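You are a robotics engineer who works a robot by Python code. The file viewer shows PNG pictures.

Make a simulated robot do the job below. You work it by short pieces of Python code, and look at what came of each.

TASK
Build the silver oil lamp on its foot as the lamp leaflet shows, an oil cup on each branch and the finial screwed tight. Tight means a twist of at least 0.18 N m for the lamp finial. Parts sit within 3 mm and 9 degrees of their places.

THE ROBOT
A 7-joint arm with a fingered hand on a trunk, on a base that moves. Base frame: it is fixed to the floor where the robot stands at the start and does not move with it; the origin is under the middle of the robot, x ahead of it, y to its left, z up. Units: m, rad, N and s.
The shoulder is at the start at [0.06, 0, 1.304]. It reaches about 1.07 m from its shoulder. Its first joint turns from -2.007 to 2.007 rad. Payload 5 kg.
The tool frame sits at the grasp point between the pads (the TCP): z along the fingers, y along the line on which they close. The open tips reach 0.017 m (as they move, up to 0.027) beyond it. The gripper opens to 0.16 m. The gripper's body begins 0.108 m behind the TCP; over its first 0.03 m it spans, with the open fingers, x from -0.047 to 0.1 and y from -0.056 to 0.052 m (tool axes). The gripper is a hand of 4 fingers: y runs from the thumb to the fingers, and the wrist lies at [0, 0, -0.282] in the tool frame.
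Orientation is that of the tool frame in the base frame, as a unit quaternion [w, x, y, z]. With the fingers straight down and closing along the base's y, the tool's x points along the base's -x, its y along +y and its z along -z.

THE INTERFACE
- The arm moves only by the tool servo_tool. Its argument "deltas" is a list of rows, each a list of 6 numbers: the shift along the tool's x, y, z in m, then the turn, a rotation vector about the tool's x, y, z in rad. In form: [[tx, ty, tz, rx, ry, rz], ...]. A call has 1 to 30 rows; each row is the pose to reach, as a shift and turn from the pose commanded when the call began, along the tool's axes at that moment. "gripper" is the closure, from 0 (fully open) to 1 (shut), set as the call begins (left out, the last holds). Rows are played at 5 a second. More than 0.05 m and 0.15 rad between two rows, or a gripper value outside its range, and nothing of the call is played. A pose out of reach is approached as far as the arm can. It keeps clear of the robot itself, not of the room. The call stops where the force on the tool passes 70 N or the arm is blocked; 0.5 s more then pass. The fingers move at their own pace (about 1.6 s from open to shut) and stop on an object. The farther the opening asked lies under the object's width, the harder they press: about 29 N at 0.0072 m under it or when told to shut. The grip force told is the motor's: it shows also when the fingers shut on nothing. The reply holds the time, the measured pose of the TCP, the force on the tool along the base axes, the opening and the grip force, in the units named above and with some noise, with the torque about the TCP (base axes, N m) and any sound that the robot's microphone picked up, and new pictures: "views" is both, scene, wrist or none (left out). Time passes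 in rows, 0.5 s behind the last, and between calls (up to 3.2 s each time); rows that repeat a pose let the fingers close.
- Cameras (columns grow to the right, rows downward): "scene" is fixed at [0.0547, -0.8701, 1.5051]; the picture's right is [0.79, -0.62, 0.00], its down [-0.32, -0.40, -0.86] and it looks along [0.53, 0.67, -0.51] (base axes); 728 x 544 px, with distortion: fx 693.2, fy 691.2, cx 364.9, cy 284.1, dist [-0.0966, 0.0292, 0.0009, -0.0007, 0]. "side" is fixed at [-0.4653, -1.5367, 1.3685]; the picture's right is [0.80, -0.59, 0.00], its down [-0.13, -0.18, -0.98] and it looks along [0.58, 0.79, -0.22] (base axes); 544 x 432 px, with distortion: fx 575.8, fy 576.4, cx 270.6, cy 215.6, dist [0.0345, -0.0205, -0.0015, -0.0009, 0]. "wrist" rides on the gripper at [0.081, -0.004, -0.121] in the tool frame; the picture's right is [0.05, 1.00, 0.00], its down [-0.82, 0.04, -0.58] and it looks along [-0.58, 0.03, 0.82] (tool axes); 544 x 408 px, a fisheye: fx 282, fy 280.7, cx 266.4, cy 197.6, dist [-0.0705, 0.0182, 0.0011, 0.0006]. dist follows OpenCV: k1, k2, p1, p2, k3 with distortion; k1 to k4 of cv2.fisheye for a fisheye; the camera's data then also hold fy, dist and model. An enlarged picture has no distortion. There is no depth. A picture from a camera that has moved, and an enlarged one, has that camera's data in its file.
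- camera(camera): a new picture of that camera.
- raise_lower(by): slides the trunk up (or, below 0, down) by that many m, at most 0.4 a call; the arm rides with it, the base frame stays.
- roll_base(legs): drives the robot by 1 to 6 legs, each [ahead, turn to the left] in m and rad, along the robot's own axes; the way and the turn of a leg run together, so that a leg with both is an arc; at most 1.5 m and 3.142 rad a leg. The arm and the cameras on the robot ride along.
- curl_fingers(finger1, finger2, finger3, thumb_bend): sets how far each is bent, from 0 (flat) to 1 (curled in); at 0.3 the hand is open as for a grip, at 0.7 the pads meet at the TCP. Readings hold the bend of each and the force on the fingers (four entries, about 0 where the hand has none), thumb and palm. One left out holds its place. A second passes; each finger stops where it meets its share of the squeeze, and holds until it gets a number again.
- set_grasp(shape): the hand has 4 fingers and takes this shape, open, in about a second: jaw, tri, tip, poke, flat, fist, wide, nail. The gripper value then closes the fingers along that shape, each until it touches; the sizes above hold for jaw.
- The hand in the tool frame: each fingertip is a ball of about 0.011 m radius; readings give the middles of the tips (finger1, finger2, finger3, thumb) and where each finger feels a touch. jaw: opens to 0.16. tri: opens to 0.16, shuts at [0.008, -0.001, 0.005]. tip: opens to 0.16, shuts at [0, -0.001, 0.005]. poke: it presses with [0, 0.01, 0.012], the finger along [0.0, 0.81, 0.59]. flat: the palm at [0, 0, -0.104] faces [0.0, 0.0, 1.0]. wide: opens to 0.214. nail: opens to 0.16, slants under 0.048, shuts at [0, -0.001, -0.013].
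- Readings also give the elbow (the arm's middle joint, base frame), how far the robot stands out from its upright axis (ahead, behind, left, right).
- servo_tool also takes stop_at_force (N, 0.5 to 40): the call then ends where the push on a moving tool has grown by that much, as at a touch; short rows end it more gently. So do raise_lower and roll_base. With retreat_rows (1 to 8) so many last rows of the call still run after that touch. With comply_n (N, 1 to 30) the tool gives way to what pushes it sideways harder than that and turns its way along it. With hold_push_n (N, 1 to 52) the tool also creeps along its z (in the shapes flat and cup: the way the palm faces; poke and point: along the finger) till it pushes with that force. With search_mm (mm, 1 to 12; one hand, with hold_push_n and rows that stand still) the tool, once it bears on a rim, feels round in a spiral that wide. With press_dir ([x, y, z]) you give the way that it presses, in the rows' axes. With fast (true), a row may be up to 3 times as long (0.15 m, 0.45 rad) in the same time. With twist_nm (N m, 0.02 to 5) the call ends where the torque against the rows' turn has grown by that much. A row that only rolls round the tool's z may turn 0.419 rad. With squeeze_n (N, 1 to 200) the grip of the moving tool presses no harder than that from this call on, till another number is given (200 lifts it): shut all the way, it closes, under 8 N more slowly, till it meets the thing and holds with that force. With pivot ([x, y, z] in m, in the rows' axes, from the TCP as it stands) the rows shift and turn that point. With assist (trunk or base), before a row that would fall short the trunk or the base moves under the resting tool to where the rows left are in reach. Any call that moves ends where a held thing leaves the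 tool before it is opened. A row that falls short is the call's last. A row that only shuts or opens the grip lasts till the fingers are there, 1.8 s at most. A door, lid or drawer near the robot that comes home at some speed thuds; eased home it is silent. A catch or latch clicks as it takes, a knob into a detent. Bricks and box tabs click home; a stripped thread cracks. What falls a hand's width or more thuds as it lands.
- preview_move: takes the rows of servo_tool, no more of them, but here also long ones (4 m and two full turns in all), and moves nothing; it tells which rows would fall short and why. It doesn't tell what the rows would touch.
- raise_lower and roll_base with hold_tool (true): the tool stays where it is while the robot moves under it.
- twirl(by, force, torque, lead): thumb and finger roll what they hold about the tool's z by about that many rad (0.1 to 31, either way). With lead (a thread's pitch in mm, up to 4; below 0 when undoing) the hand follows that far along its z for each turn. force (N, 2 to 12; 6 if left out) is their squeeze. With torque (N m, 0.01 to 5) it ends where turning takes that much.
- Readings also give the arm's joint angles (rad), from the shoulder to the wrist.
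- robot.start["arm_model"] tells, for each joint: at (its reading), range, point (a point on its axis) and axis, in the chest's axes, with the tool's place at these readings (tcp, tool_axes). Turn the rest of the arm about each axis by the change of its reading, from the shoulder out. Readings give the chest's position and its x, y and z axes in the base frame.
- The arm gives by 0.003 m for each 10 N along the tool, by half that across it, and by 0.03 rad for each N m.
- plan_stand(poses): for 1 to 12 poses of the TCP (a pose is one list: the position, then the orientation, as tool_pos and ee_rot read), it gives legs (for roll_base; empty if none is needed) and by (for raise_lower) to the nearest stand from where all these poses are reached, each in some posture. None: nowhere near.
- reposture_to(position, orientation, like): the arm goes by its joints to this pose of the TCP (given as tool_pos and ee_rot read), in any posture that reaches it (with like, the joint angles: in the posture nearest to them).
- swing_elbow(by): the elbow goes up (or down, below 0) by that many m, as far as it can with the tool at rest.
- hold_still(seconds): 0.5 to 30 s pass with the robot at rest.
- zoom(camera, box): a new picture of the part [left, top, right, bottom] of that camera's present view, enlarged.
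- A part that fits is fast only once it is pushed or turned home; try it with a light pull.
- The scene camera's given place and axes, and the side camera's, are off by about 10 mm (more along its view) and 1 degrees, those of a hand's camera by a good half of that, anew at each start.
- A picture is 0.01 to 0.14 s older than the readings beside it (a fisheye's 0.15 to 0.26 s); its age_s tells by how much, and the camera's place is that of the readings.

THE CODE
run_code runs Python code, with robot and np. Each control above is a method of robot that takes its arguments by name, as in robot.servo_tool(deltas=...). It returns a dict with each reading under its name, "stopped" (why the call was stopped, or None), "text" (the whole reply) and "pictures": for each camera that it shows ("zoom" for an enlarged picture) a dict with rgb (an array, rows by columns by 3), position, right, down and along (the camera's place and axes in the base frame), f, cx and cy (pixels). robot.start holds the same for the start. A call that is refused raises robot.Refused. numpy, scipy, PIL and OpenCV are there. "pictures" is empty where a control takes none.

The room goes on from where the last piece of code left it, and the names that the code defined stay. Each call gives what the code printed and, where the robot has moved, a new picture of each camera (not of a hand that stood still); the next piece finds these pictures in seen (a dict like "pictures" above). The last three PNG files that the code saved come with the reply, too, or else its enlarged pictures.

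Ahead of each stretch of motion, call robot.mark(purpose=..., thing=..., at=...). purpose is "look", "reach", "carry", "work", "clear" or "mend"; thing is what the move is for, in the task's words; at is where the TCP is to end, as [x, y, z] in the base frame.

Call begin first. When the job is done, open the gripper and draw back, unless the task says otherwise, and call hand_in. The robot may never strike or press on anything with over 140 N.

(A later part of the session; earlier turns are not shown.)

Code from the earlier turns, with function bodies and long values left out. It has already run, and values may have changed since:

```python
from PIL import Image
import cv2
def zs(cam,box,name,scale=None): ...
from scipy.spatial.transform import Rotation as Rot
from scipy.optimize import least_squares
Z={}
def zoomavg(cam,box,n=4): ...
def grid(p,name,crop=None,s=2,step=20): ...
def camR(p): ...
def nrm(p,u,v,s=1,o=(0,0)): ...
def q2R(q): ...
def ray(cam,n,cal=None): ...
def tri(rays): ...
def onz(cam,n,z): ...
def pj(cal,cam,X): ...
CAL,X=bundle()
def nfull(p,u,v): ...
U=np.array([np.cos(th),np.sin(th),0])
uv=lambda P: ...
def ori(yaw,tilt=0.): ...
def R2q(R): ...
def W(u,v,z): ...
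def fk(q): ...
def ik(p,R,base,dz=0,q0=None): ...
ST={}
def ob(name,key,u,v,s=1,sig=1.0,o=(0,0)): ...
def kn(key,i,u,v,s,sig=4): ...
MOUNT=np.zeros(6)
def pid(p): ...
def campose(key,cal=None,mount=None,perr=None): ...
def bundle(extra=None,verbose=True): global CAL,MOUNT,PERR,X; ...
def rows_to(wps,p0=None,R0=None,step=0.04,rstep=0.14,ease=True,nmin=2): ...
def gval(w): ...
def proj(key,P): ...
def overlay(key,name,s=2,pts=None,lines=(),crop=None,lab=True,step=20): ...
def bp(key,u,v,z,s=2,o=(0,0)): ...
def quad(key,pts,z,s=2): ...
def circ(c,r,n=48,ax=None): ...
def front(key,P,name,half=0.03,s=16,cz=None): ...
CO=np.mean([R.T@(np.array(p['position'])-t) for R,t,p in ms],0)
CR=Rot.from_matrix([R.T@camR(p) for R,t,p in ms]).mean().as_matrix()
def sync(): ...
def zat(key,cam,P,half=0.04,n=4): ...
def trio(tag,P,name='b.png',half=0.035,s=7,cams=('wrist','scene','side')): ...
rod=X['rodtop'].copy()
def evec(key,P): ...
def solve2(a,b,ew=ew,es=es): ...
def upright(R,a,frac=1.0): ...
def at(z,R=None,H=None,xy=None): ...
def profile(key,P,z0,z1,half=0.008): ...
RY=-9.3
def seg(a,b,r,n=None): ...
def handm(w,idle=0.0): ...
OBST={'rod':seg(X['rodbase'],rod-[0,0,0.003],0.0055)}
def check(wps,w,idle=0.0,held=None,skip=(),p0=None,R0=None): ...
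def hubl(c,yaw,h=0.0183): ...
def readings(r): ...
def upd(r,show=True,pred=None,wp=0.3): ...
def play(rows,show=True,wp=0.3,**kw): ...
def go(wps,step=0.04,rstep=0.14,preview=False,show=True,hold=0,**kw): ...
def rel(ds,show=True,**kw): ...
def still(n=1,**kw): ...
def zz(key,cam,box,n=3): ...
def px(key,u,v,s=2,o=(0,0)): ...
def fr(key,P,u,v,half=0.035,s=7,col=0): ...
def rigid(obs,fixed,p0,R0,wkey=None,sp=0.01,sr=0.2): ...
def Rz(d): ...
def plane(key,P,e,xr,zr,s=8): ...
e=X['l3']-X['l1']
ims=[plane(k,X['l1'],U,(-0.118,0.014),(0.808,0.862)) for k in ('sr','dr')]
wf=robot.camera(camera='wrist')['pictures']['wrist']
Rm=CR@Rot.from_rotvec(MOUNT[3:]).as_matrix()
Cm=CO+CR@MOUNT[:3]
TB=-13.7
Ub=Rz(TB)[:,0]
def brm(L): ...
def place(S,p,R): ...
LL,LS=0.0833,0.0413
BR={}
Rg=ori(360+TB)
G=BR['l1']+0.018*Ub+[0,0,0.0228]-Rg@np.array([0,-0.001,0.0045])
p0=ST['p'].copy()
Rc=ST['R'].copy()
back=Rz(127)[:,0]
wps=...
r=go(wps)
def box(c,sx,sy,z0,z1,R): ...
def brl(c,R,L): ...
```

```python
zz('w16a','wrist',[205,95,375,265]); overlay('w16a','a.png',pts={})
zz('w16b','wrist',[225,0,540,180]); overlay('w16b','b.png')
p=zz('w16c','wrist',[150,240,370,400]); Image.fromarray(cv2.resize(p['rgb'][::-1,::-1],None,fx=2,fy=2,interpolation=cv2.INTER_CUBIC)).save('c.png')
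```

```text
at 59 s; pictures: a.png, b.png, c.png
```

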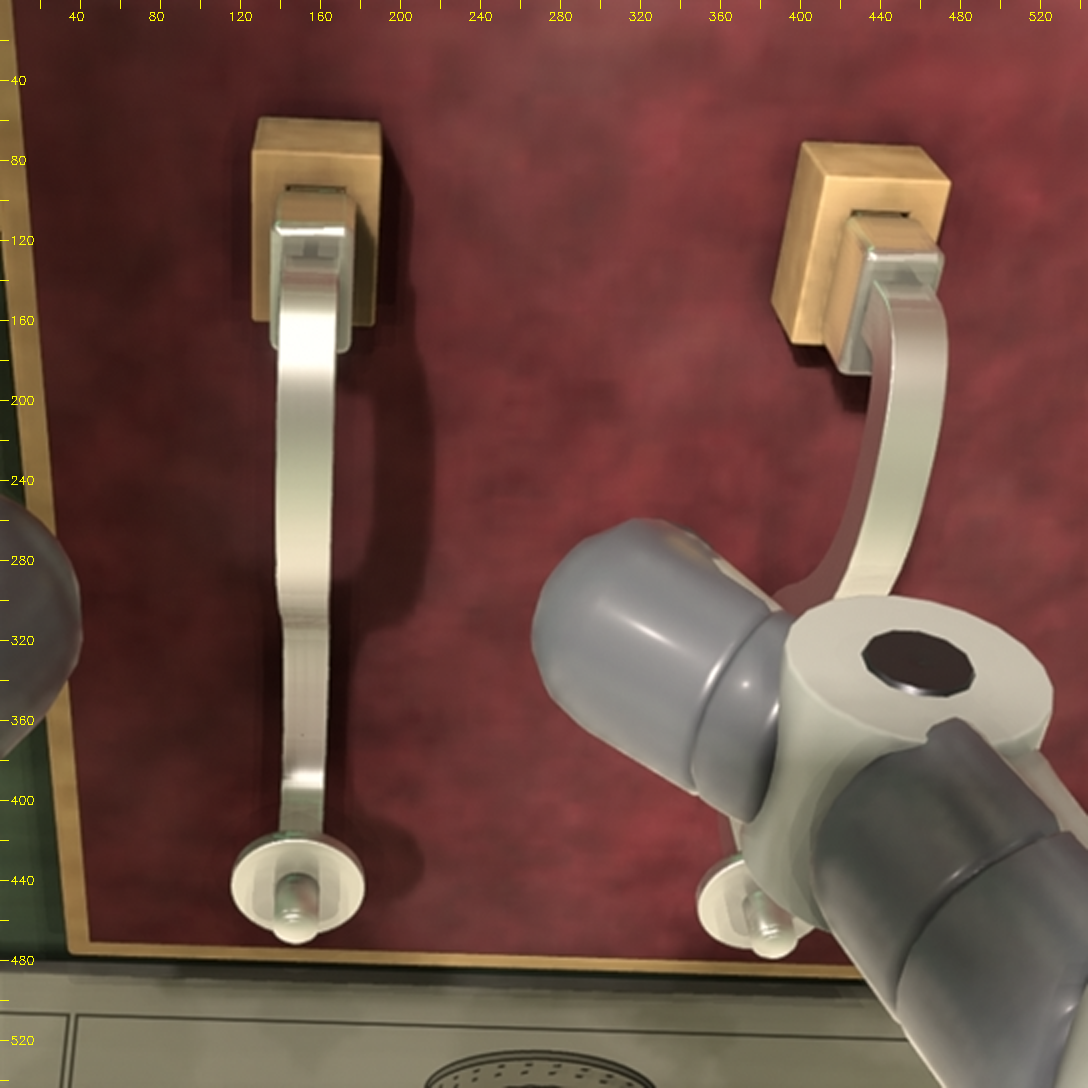

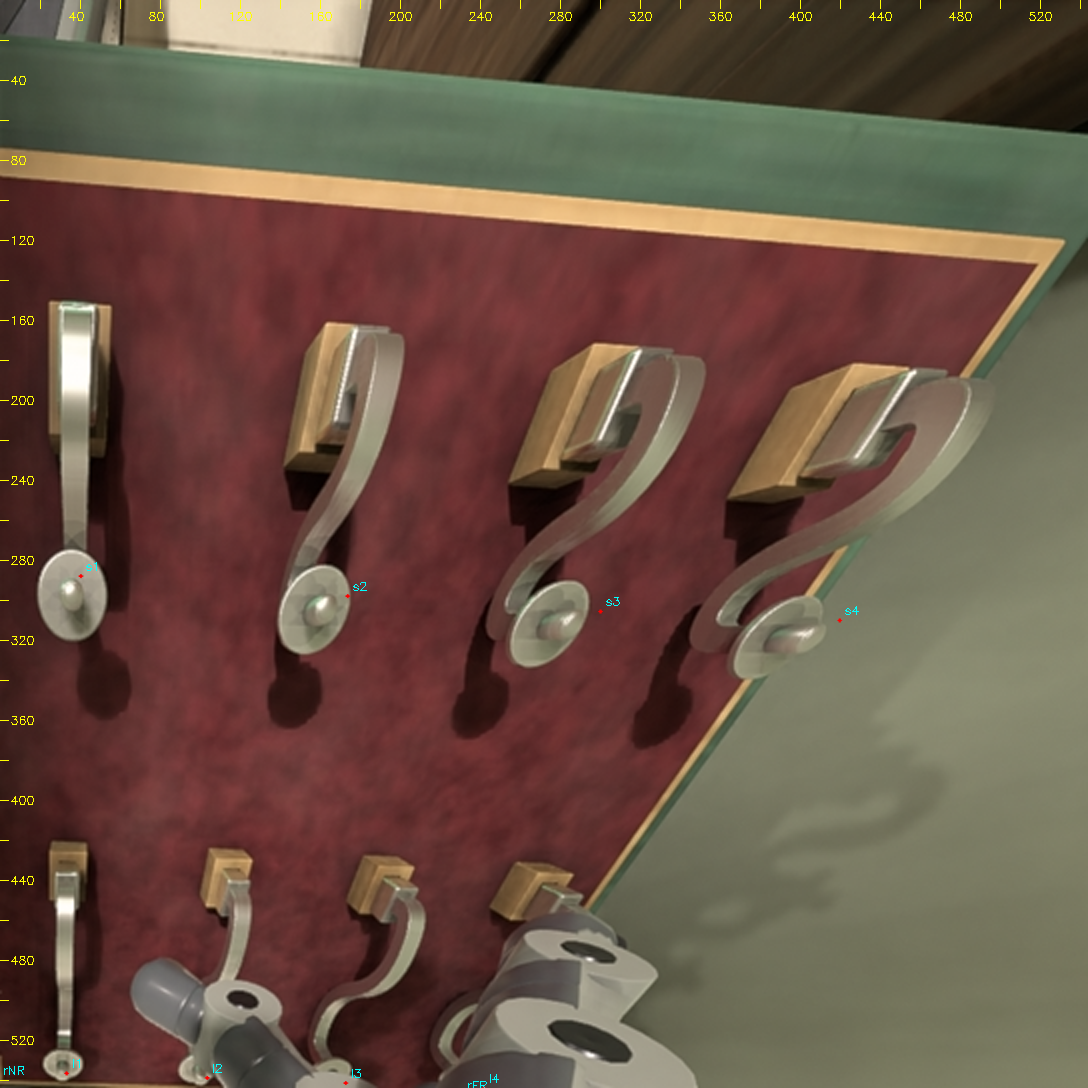

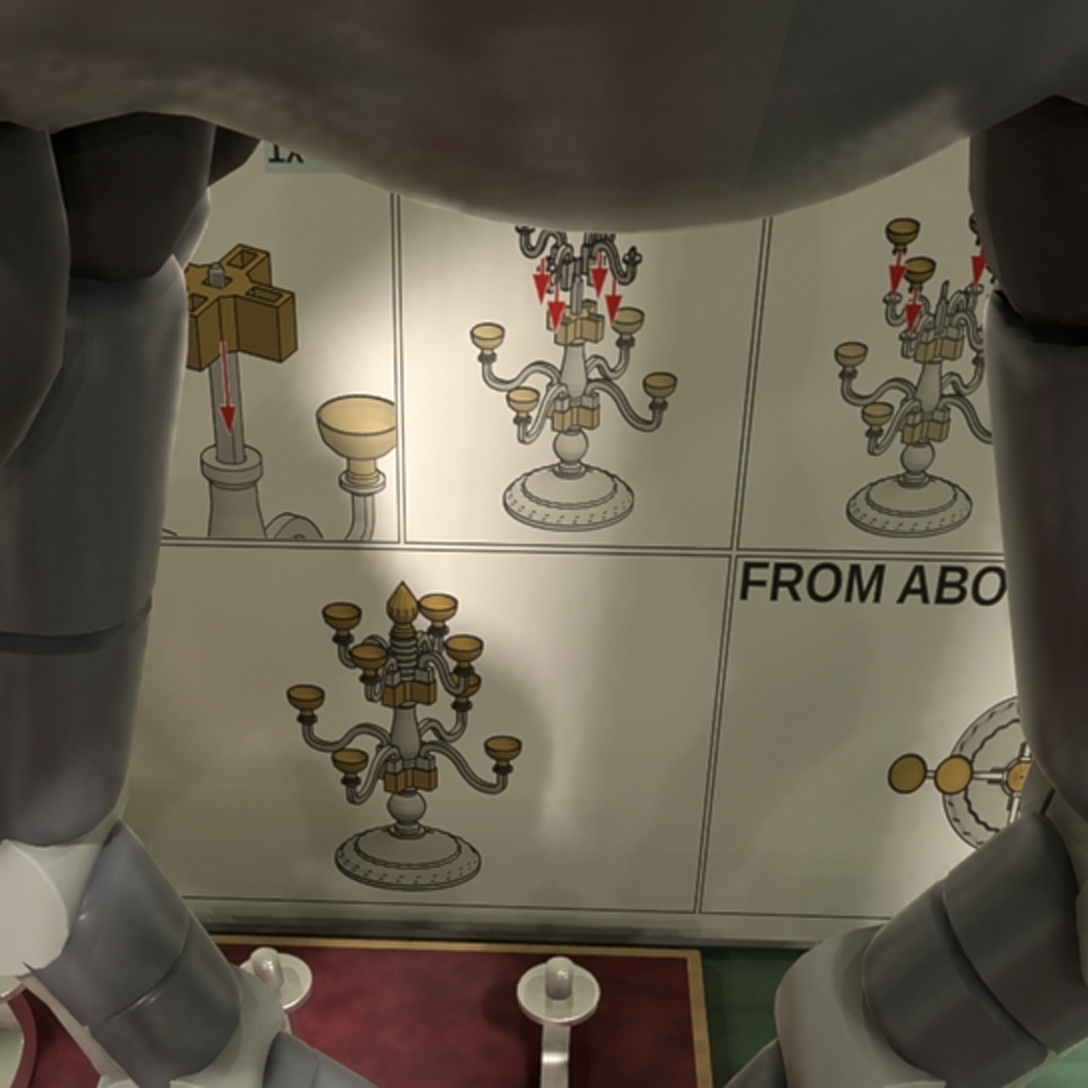

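```python
for k,a in dict(l1=(296,926),l2=(773,940),rNR=(69,953)).items(): ob(k,'w16a',*a,2,1.0)
for k,a in dict(s1=(72,593),s2=(325,607),s3=(568,621),s4=(815,631),rFL=(1065,240)).items(): ob(k,'w16b',*a,2,1.0)
Z['sr2']=zoomavg('scene',[300,190,400,270],4)
bundle(verbose=False)
for k in ('l1','l2','l3','l4','s1','s2','s3','s4','rNL','rNR','rFL','rFR','rodtop','rodbase','c1','vase','hubB'): print(k,X[k],uv(X[k]))
print('table far edge',[uv(bp('w16b',*q,0.8035)) for q in [(1087,245),(900,490),(600,912)]])
for n,q,z in [('blk1 back',(311,229),0.838),('blk1 front',(311,352),0.838),('blk2 back',(906,257),0.838),('hold1 bl',(252,150),0.8275),('hold1 br',(382,155),0.8275),('hold1 fl',(252,321),0.8275),('hold1 fr',(374,325),0.8275),('disc1',(298,887),X['l1'][2]-0.007),('barL',(277,400),0.853),('barR',(335,400),0.853),('blkL',(271,300),0.838),('blkR',(353,300),0.838),('slotL',(286,186),0.8275),('slotR',(346,188),0.8275)]: print(n,uv(bp('w16a',*q,z)))
```

```text
cost 35.6 352 scene [ 0.0022 -0.0042 -0.0087 -0.0008  0.0004  0.0061] side [-0.0063 -0.0011  0.0075 -0.0033  0.0054 -0.0052]
mount [ 0.0062 -0.0019  0.     -0.0026  0.0007  0.0045] sd [0.0006 0.0007 0.0006 0.0012 0.0014 0.0015]
sd rod [0.0005 0.0006 0.0007]
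  res rNR sA 1.7
  res hubA w1a 1.6
  res c1 w3c 1.6
  res s3 sA 1.6
  res fin w3b 1.5
l1 [0.9121 0.1571 0.8497] [0.8515 0.3626 0.8497]
l2 [0.9272 0.2188 0.8497] [0.852  0.4261 0.8497]
l3 [0.9433 0.281  0.8497] [0.8534 0.4903 0.8497]
l4 [0.9594 0.3441 0.8497] [0.8546 0.5554 0.8497]
s1 [0.7502 0.1967 0.8513] [0.6849 0.364  0.8513]
s2 [0.7652 0.2583 0.8514] [0.6853 0.4273 0.8514]
s3 [0.78   0.3192 0.8514] [0.6856 0.49   0.8514]
s4 [0.7944 0.3819 0.8514] [0.6853 0.5543 0.8514]
rNL [0.6656 0.1768 0.8119] [0.6071 0.3251 0.8119]
rNR [0.9464 0.1089 0.812 ] [0.896  0.3236 0.812 ]
rFL [0.7302 0.4379 0.812 ] [0.61   0.5941 0.812 ]
rFR [1.0106 0.3699 0.812 ] [0.8985 0.5923 0.812 ]
rodtop [ 0.6996 -0.0012  1.0259] [0.6811 0.1597 1.0259]
rodbase [ 0.6996 -0.0012  0.8351] [0.6811 0.1596 0.8351]
c1 [ 0.6153 -0.1802  0.8346] [ 0.6403 -0.0339  0.8346]
vase [ 0.7902 -0.358   0.8752] [ 0.8514 -0.1667  0.8752]
hubB [ 0.72   -0.3807  0.8312] [ 0.7882 -0.2049  0.8312]
table far edge [array([0.6065, 0.6103, 0.8035]), array([0.648 , 0.6078, 0.8035]), array([0.7833, 0.6101, 0.8035])]
blk1 back [0.761  0.3632 0.838 ]
blk1 front [0.775  0.3634 0.838 ]
blk2 back [0.7619 0.4267 0.838 ]
hold1 bl [0.7563 0.3564 0.8275]
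hold1 br [0.7563 0.3706 0.8275]
hold1 fl [0.7761 0.3562 0.8275]
hold1 fr [0.7761 0.3704 0.8275]
disc1 [0.851  0.3626 0.8427]
barL [0.7736 0.3604 0.853 ]
barR [0.7734 0.3663 0.853 ]
blkL [0.7691 0.359  0.838 ]
blkR [0.7688 0.3679 0.838 ]
slotL [0.7601 0.3601 0.8275]
slotR [0.7601 0.3668 0.8275]
at 59 s; pictures: 385_zoom.png, 386_zoom.png, 387_zoom.png
```

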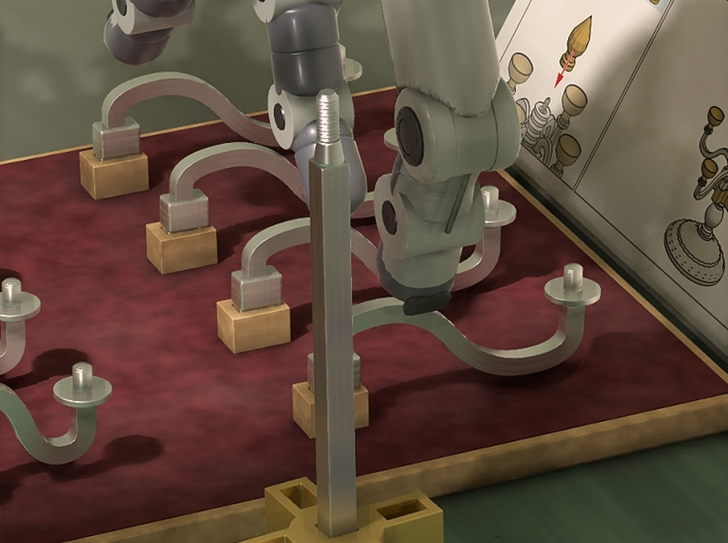

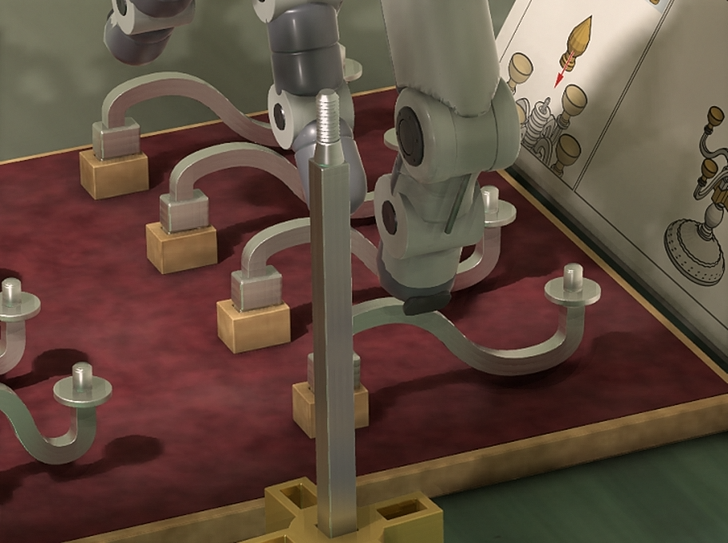

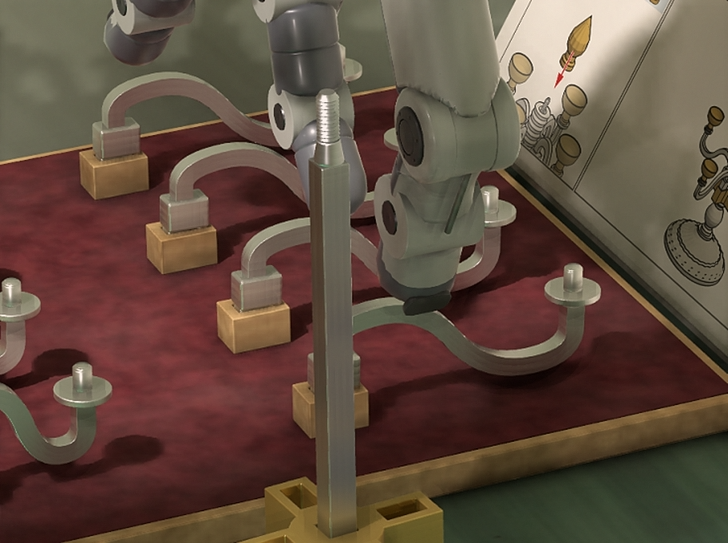

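```python
rod=X['rodtop'].copy(); ZS=rod[2]-0.0191; Z0=X['rodbase'][2]; ZH1=Z0+0.0464+0.0183
TB=-13.75; Ub=Rz(TB)[:,0]
for i in range(1,5):
    BR['l%d'%i]=np.r_[(X['l%d'%i]-LL*Ub)[:2],0.8265]; BR['s%d'%i]=np.r_[(X['s%d'%i]-LS*Ub)[:2],0.8265]
for k,p in BR.items(): OBST[k]=place(brm(LL if k[0]=='l' else LS),p,Rz(TB))
OBST['rod']=seg(X['rodbase'],rod-[0,0,0.004],0.0055)
print(uv(BR['l1']))
Rg=ori(360+TB); G=BR['l1']+0.018*Ub+[0,0,0.0228]-Rg@np.array([0,-0.0015,0.0045])
r=go([(G,Rg)],step=0.012,gripper=gval(0.022)); print(r['fingertips'],r['bend'])
r=upd(robot.curl_fingers(finger1=0,finger2=0.85,finger3=0,thumb_bend=0.85),pred=(ST['p'],ST['R']),wp=0.5); print(r['text'])
zat('w17','wrist',BR['l1']+0.02*Ub+[0,0.0,0.015],0.05); overlay('w17','a.png',lines=brl(BR['l1'],Rz(TB),LL))
zat('sc17','scene',BR['l1']+0.04*Ub+[0,0.0,0.015],0.06); Image.fromarray(plane('sc17',BR['l1'],Ub,(-0.02,0.1),(0.808,0.875))).save('b.png')
```

```text
[0.7682 0.3633 0.8265]
t 60.2 p [0.8497, 0.1738, 0.8551] F [-0.5, -0.1, -0.6] M [-0.01, -0.05, 0.0] w 0.0217 gf 0.0 stop None 
   vs commanded [ 1.1812 -0.5449  1.3001] [ 0.0008 -0.0031  0.0039]
   q [0.675, 1.223, 0.609, 1.457, -1.133, 0.878, -0.826]
[[0.0297, 0.1215, -0.0122], [0.0006, 0.0194, 0.006], [-0.0298, 0.123, -0.0133], [-0.0004, -0.0225, 0.0036]] [0.03, 0.65, 0.02, 0.64]
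t 61.3 p [0.8499, 0.1708, 0.8567] F [-0.9, -3.01, 1.09] M [-0.04, -0.02, -0.01] w 0.1121 gf 11.9 stop None 
time: 61.3
tool_pos: [0.8499, 0.1708, 0.8567]
ee_rot: [0.002, 0.118, 0.993, -0.001]
contact_force: [-0.9, -6.1, 3.3]
mean force: [-0.9, -3.01, 1.09]
moment: [-0.04, -0.02, -0.01]
grip_width: 0.1121
gripper_force: 11.9
shape: fingers
bend: [0.03, 0.69, 0.02, 0.71]
finger forces: [0.0, 7.0, 0.0, 0.1, 17.2, 0.1]
fingertips: [[0.0304, 0.1208, -0.0117], [-0.0007, 0.014, 0.0033], [-0.0298, 0.123, -0.0133], [0.0002, -0.002, -0.0056]]
touch: [-, [-0.0004, 0.0054, 0.0044], -, [-0.0003, -0.0002, 0.0066]]
joint angles: [0.679, 1.218, 0.607, 1.459, -1.133, 0.881, -0.826]
elbow: [0.6119, 0.004, 1.4068]
trunk travel left (down, up): [-0.913, 0.077]
robot x, y, heading: [0.1938, 0.0425, 0.444]
stands out: [0.769, 0.302, 0.345, 0.345]
chest position: [0.1913, 0.0429, 1.3046]
chest axes: [[0.9044, 0.4267, 0.0003], [-0.4267, 0.9044, 0.0003], [-0.0001, -0.0004, 1.0]]
at 61 s; pictures: scene, wrist, side, a.png, b.png
```

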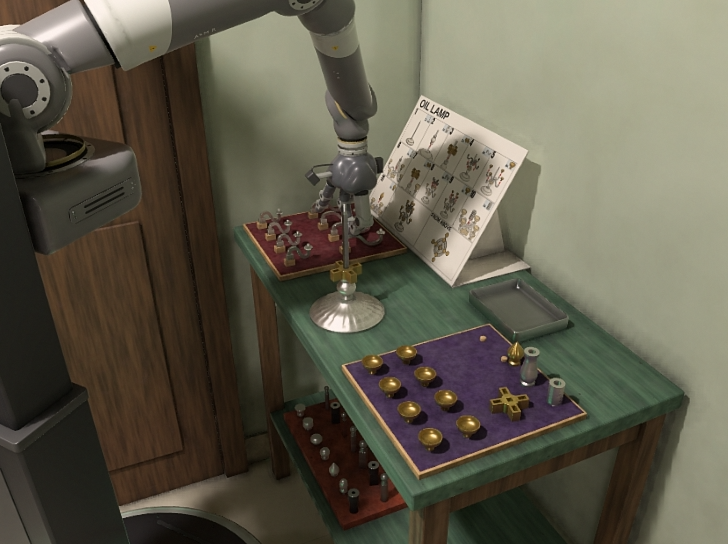

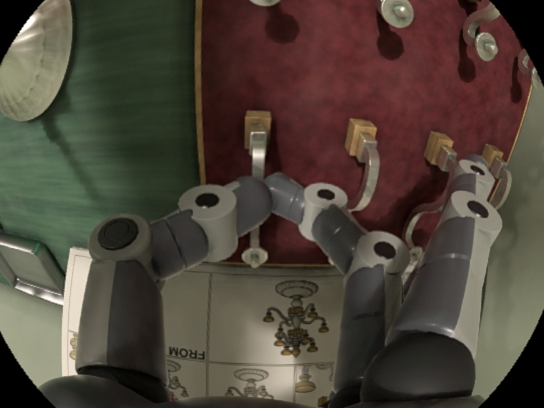

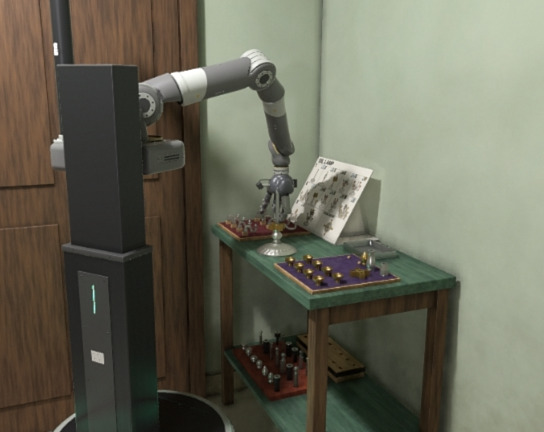

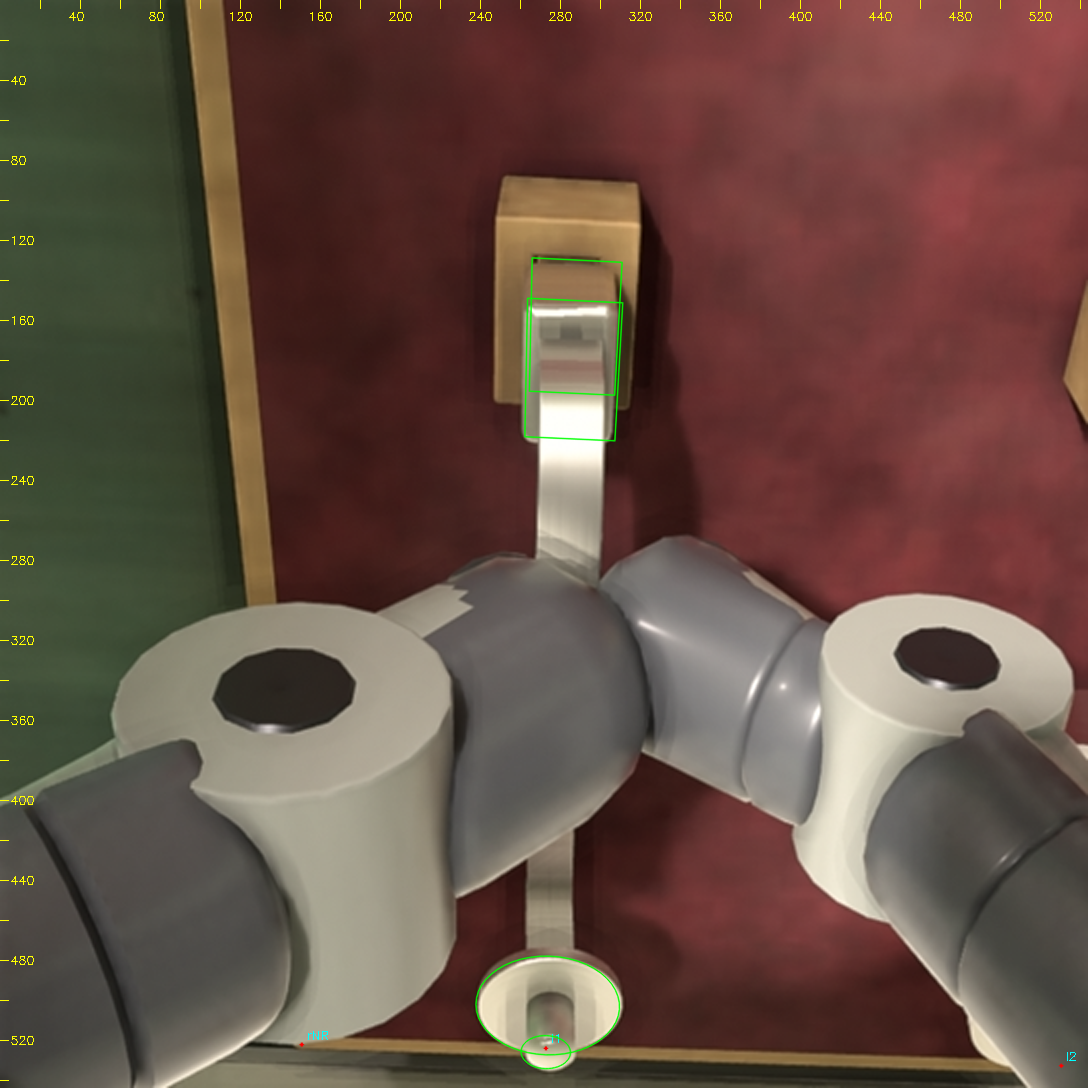

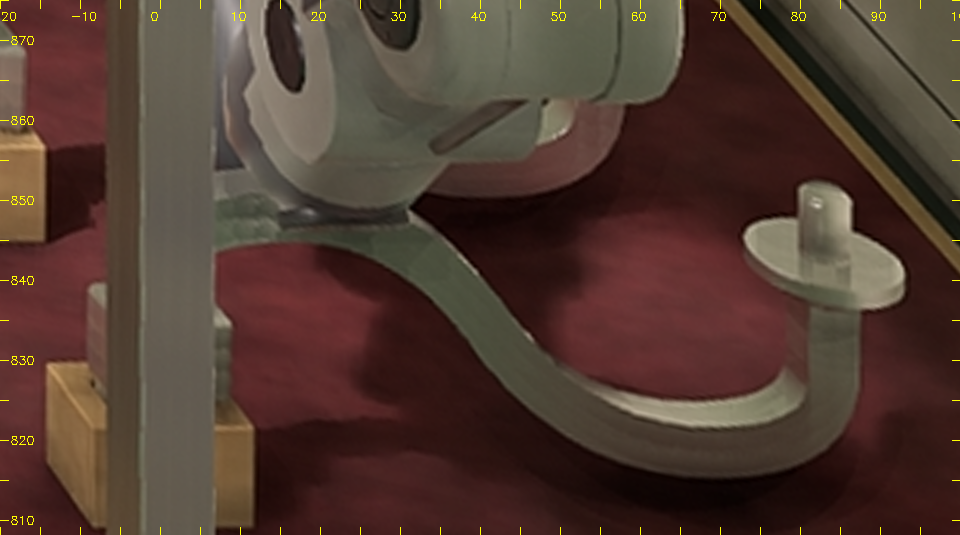

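```python
robot.mark(purpose='mend',thing='first long branch, pinch it again',at=[float(a) for a in G-[0,0,0.001]])
r=still(1,gripper=gval(0.022)); print(r['shape'],r['fingertips'],r['bend'])
G=np.r_[(BR['l1']+0.018*Ub-Rg@np.array([0,-0.001,0]))[:2],0.8528]
print((G-ST['p'])*1000)
zat('w17','wrist',BR['l1']+0.02*Ub+[0,0.0,0.015],0.05); overlay('w17','a.png',lines=brl(BR['l1'],Rz(TB),LL))
```

```text
t 62.0 p [0.85, 0.1731, 0.8558] F [-0.34, -3.85, 3.37] M [-0.06, 0.04, -0.01] w 0.0196 gf 0.1 stop None 
   vs commanded [-0.1705  1.5247 -0.7792] [ 0.0016 -0.0011  0.0017]
tip [[0.0304, 0.122, -0.0129], [0.0003, 0.0155, 0.0035], [-0.0295, 0.1222, -0.0143], [0.0, -0.0041, -0.0053]] [0.04, 0.68, 0.03, 0.68]
[-1.1647  1.8229 -3.7877]
at 62 s; pictures: scene, wrist, side, a.png
```

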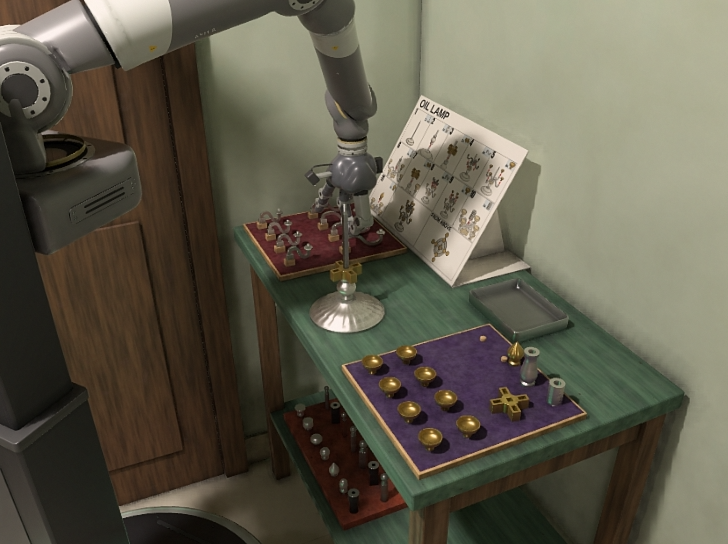

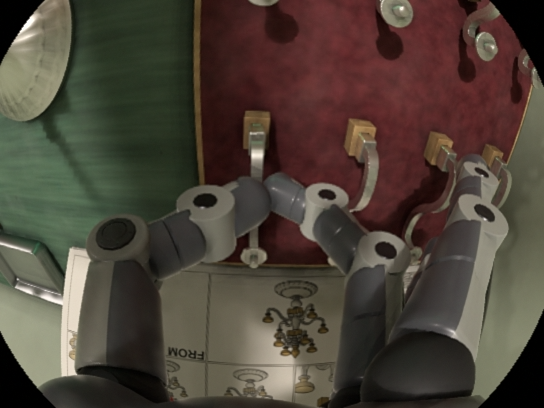

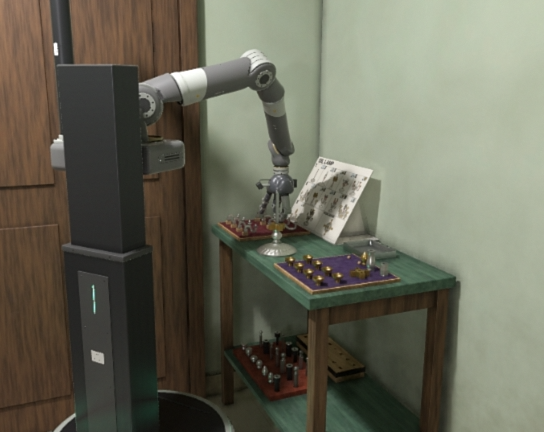

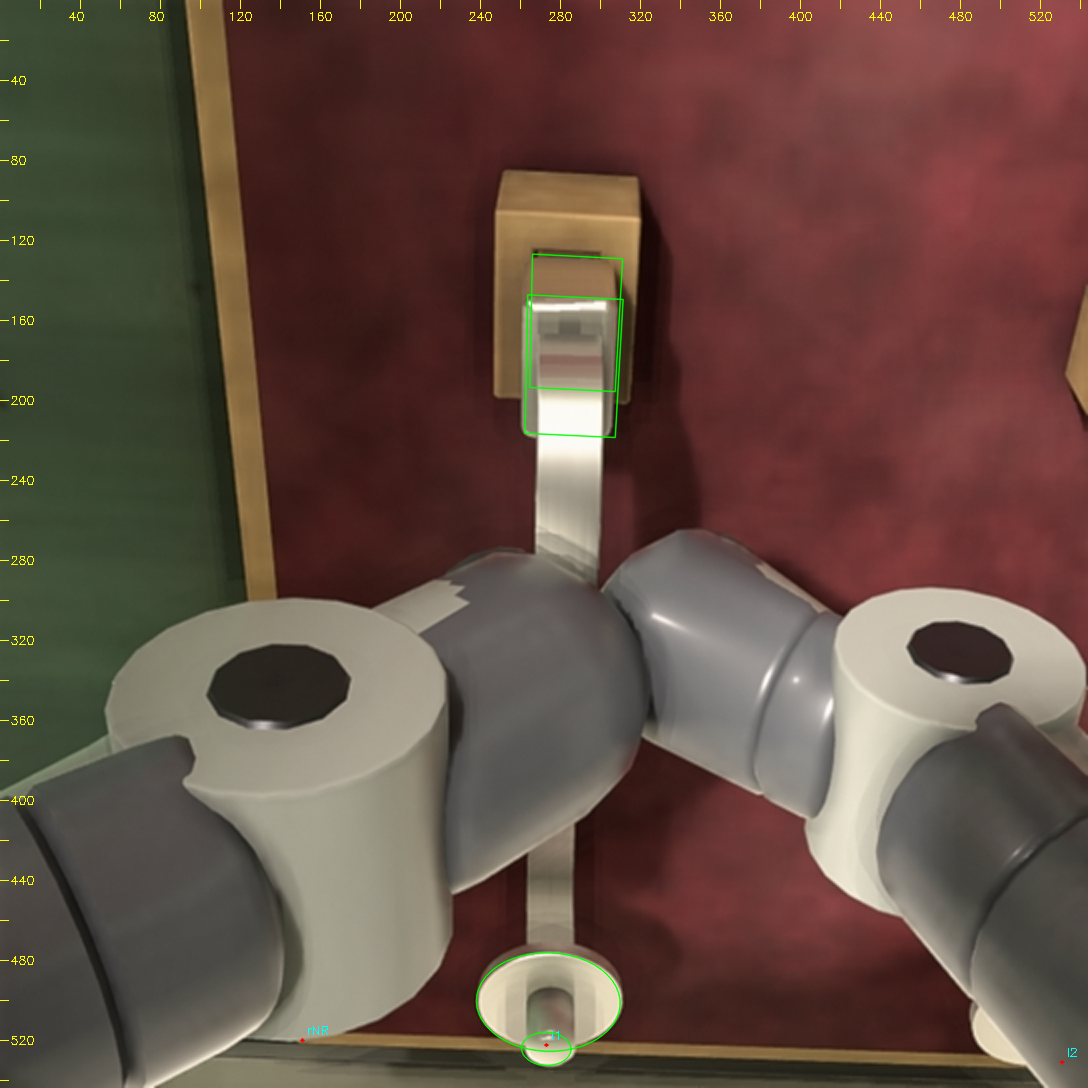

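```python
r=rel([[0,0,0.004],[0,0,0.008],[0,0,0.010],[0,0,0.010]],gripper=gval(0.028)); print(r['shape'],r['fingertips'],r['bend'],r['finger forces'])
zat('w17','wrist',BR['l1']+0.02*Ub+[0,0.0,0.015],0.05); overlay('w17','a.png',lines=brl(BR['l1'],Rz(TB),LL))
```

```text
t 63.2 p [0.8505, 0.1749, 0.8656] F [1.2, 0.2, -0.8] M [0.0, -0.01, -0.01] w 0.0273 gf 0.1 stop None 
   vs commanded [ 0.3592  2.2515 -1.0431] [0.0021 0.0016 0.0002]
tip [[0.0292, 0.1247, -0.0153], [0.0001, 0.0247, 0.007], [-0.0306, 0.1253, -0.0153], [0.0006, -0.0263, 0.005]] [0.01, 0.63, 0.01, 0.63] [0.1, 0.1, 0.0, 0.1, 0.0, 0.1]
at 63 s; pictures: scene, wrist, side, a.png
```

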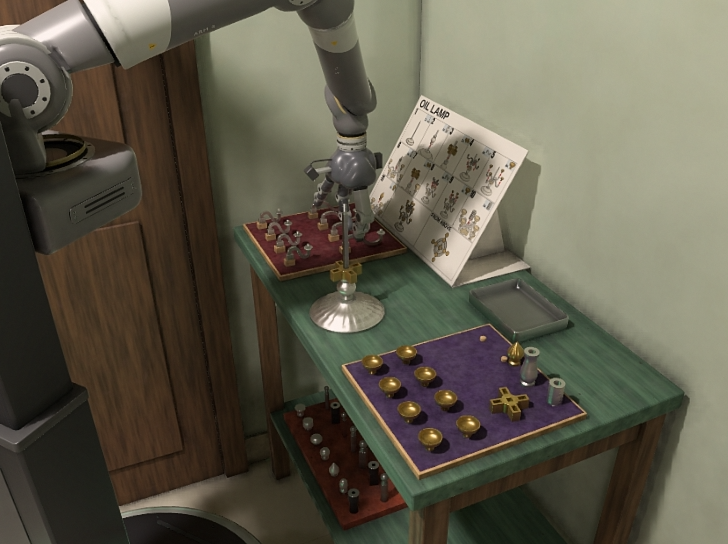

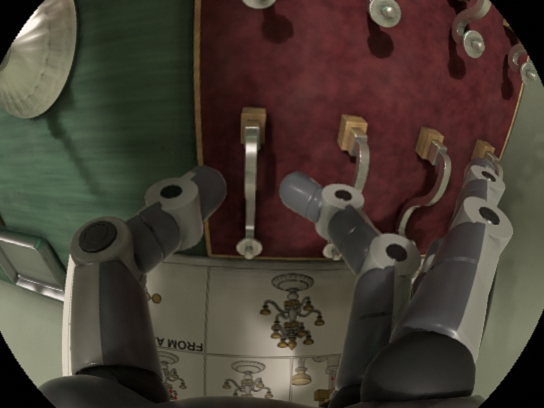

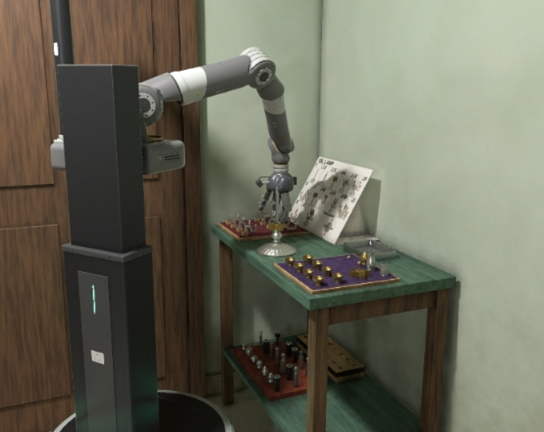

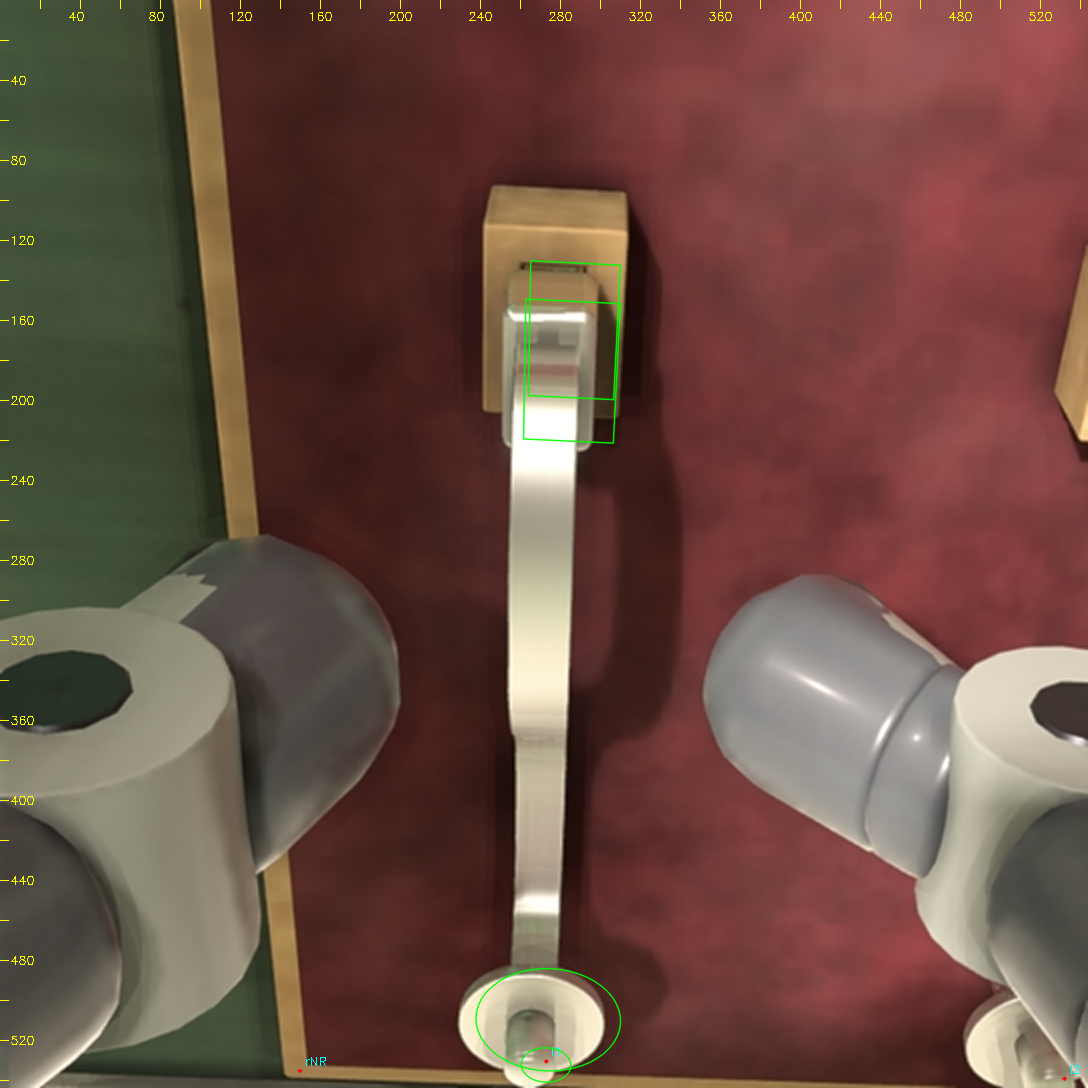

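```python
def localize(fixed,sp=0.001):
    def f(x):
        D=Rot.from_rotvec(x[3:]).as_matrix(); r=[x[:3]/sp,x[3:]/0.0015]
        for P,key,n,sg in fixed:
            C,Rc=campose(key); C=ST['p']+D@(C-ST['p'])+x[:3]; xc=(P-C)@(D@Rc); r.append((xc[:2]/xc[2]-n)*xc[2]/sg)
        return np.concatenate(r)
    s=least_squares(f,np.zeros(6),x_scale=0.001); print('localize',s.x[:3]*1000,s.x[3:],'res',s.fun[6:].round(1))
    return ST['p']+s.x[:3],Rot.from_rotvec(s.x[3:]).as_matrix()@ST['R']
HOLD1=[bp('w16a',*q,0.8265) for q in [(252,150),(382,155),(252,321),(374,325)]]
fx=[(P,'w17',px('w17',*q),0.0002) for P,q in zip(HOLD1,[(484,225),(628,230),(483,410),(618,416)])]+[(X['rNR'],'w17',px('w17',286,1075),0.0003)]
ST['p'],ST['R']=localize(fx); print(ST['p'])
r=go([(G,Rg)],step=0.007); print(r['fingertips'])
r=still(1,gripper=1.0,squeeze_n=14); print(r['fingertips'],r['bend'],r['finger forces'],r.get('touch'))
zat('w17','wrist',BR['l1']+0.02*Ub+[0,0.0,0.015],0.05); overlay('w17','a.png',lines=brl(BR['l1'],Rz(TB),LL))
```

```text
localize [-0.202   2.1839 -0.2831] [ 0.0003  0.0001 -0.0002] res [ 0.  -0.7  0.1  0.1  0.3  0.5 -0.   0.1 -0.  -0.2]
[0.85   0.1751 0.8658]
t 64.0 p [0.848, 0.1728, 0.8515] F [-0.1, 0.3, -0.6] M [0.03, -0.03, -0.04] w 0.0273 gf 0.0 stop None 
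   vs commanded [-0.6402 -1.4364 -0.6896] [-0.0007 -0.0003 -0.0034]
   q [0.686, 1.23, 0.62, 1.459, -1.152, 0.883, -0.81]
[[0.0292, 0.1247, -0.0153], [0.0001, 0.0247, 0.007], [-0.0306, 0.1253, -0.0153], [0.0, -0.027, 0.0042]]
t 65.7 p [0.848, 0.1727, 0.8511] F [-0.24, -0.11, -0.05] M [0.03, 0.04, -0.03] w 0.0018 gf 13.8 stop None 
   vs commanded [-0.1718 -0.5033 -0.597 ] [-0.0002 -0.0011  0.0014]
[[0.031, 0.1147, -0.0057], [-0.0006, 0.0103, 0.0063], [-0.0299, 0.1127, -0.0053], [-0.0002, -0.012, 0.004]] [0.11, 0.7, 0.12, 0.7] [0.0, 11.8, 0.1, 0.0, 11.6, 0.0] [None, [0.0006, 0.0043, 0.0057], None, [0.0005, -0.0015, 0.0054]]
at 66 s; pictures: scene, wrist, side, a.png
```

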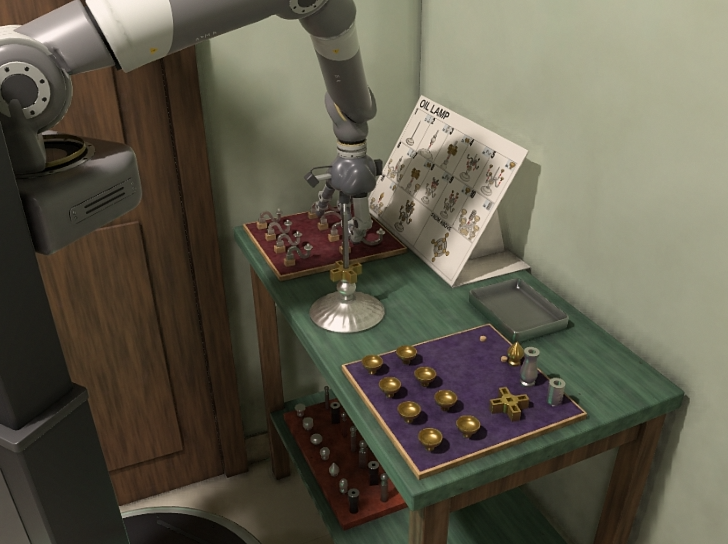

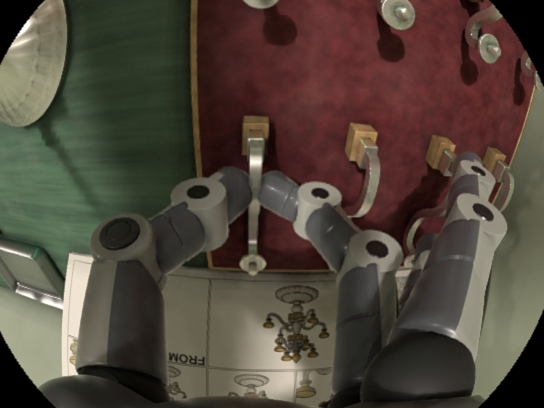

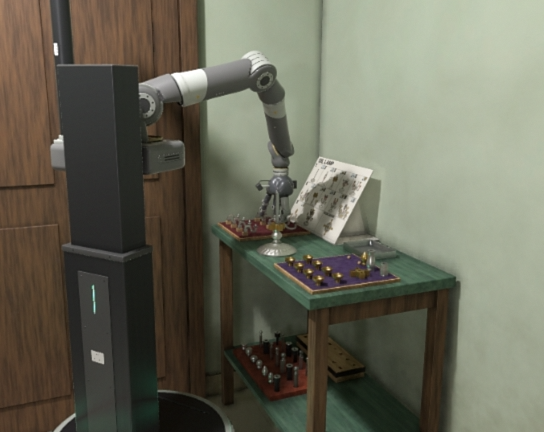

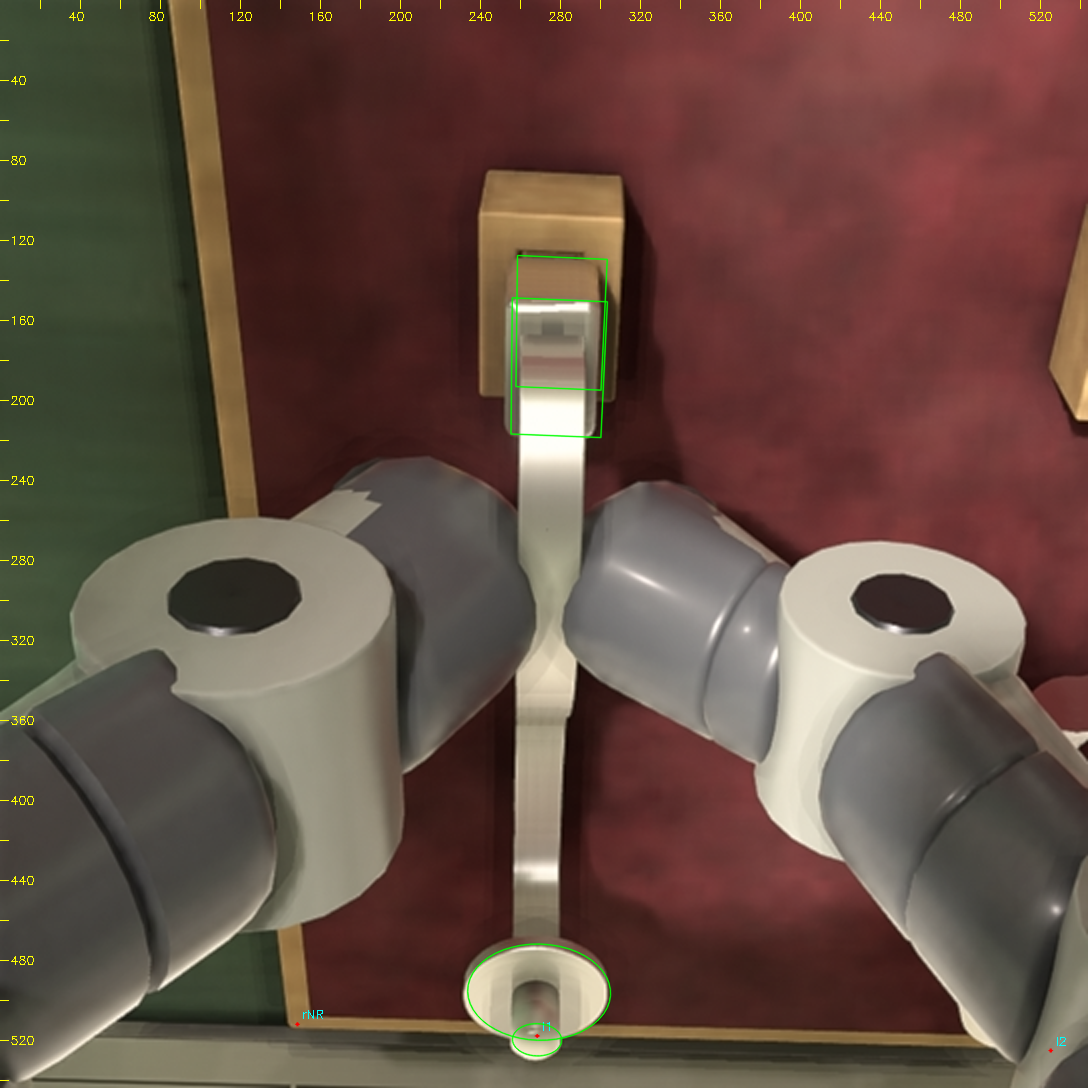

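```python
HB=ST['R'].T@(BR['l1']-ST['p']); HR=ST['R'].T@Rz(TB); print(HB)
def sock(az,z,r=0.020): return np.r_[rod[:2],z]+r*Rz(az)[:,0]
robot.mark(purpose='carry',thing='first long branch into the lower hub',at=[float(a) for a in sock(RY,0.926,0.039)])
p0=ST['p'].copy(); Rc=ST['R'].copy()
wps=[(p0+[0,0,0.012],Rc),(p0+[0,0,0.035],Rc),(np.array([0.805,0.085,0.945]),Rz(3)@Rc)]
check(wps,0.004,0.3,skip=('l1',))
rows=rows_to(wps[1:],step=0.035); rows=[[float(a) for a in np.r_[Rc.T@np.array([0,0,z]),0,0,0]] for z in (0.003,0.009)]+rows
r=play(rows); print(r['fingertips'],r['finger forces'])
b=ST['p']+ST['R']@HB; Rb_=ST['R']@HR
zat('w18','wrist',b+0.025*Rb_[:,0]+[0,0,0.01],0.05); overlay('w18','a.png',lines=brl(b,Rb_,LL),pts={})
ims=[]
for c in ('scene','side'):
    zat(c[:2]+'18',c,b+0.04*Rb_[:,0]+[0,0,0.005],0.065); ims.append(plane(c[:2]+'18',b,Rb_[:,0],(-0.02,0.1),(b[2]-0.02,b[2]+0.035),s=9))
Image.fromarray(np.vstack(ims)).save('b.png'); print(b)
```

```text
[0.0178 0.0003 0.0256]
l2 16mm @0.00 [ 0.     0.035 -0.012]; l3 23mm @0.00 [-0.03   0.092  0.006]; top 25mm @0.00 [0.03  0.092 0.006]; s2 55mm @0.00 [0.03  0.092 0.006]
t 67.9 p [0.8052, 0.0861, 0.9442] F [-0.8, -0.2, -1.5] M [0.02, -0.02, 0.02] w 0.0018 gf 13.8 stop None 
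   vs commanded [-0.2467  0.9081 -0.5554] [0.0022 0.0045 0.0006]
[[0.0295, 0.0952, 0.0045], [-0.0006, 0.0103, 0.0063], [-0.03, 0.0939, 0.0045], [-0.0002, -0.012, 0.004]] [0.0, 11.9, 0.0, 0.0, 11.9, 0.1]
[0.7873 0.0893 0.9191]
at 68 s; pictures: scene, wrist, side, a.png, b.png
```

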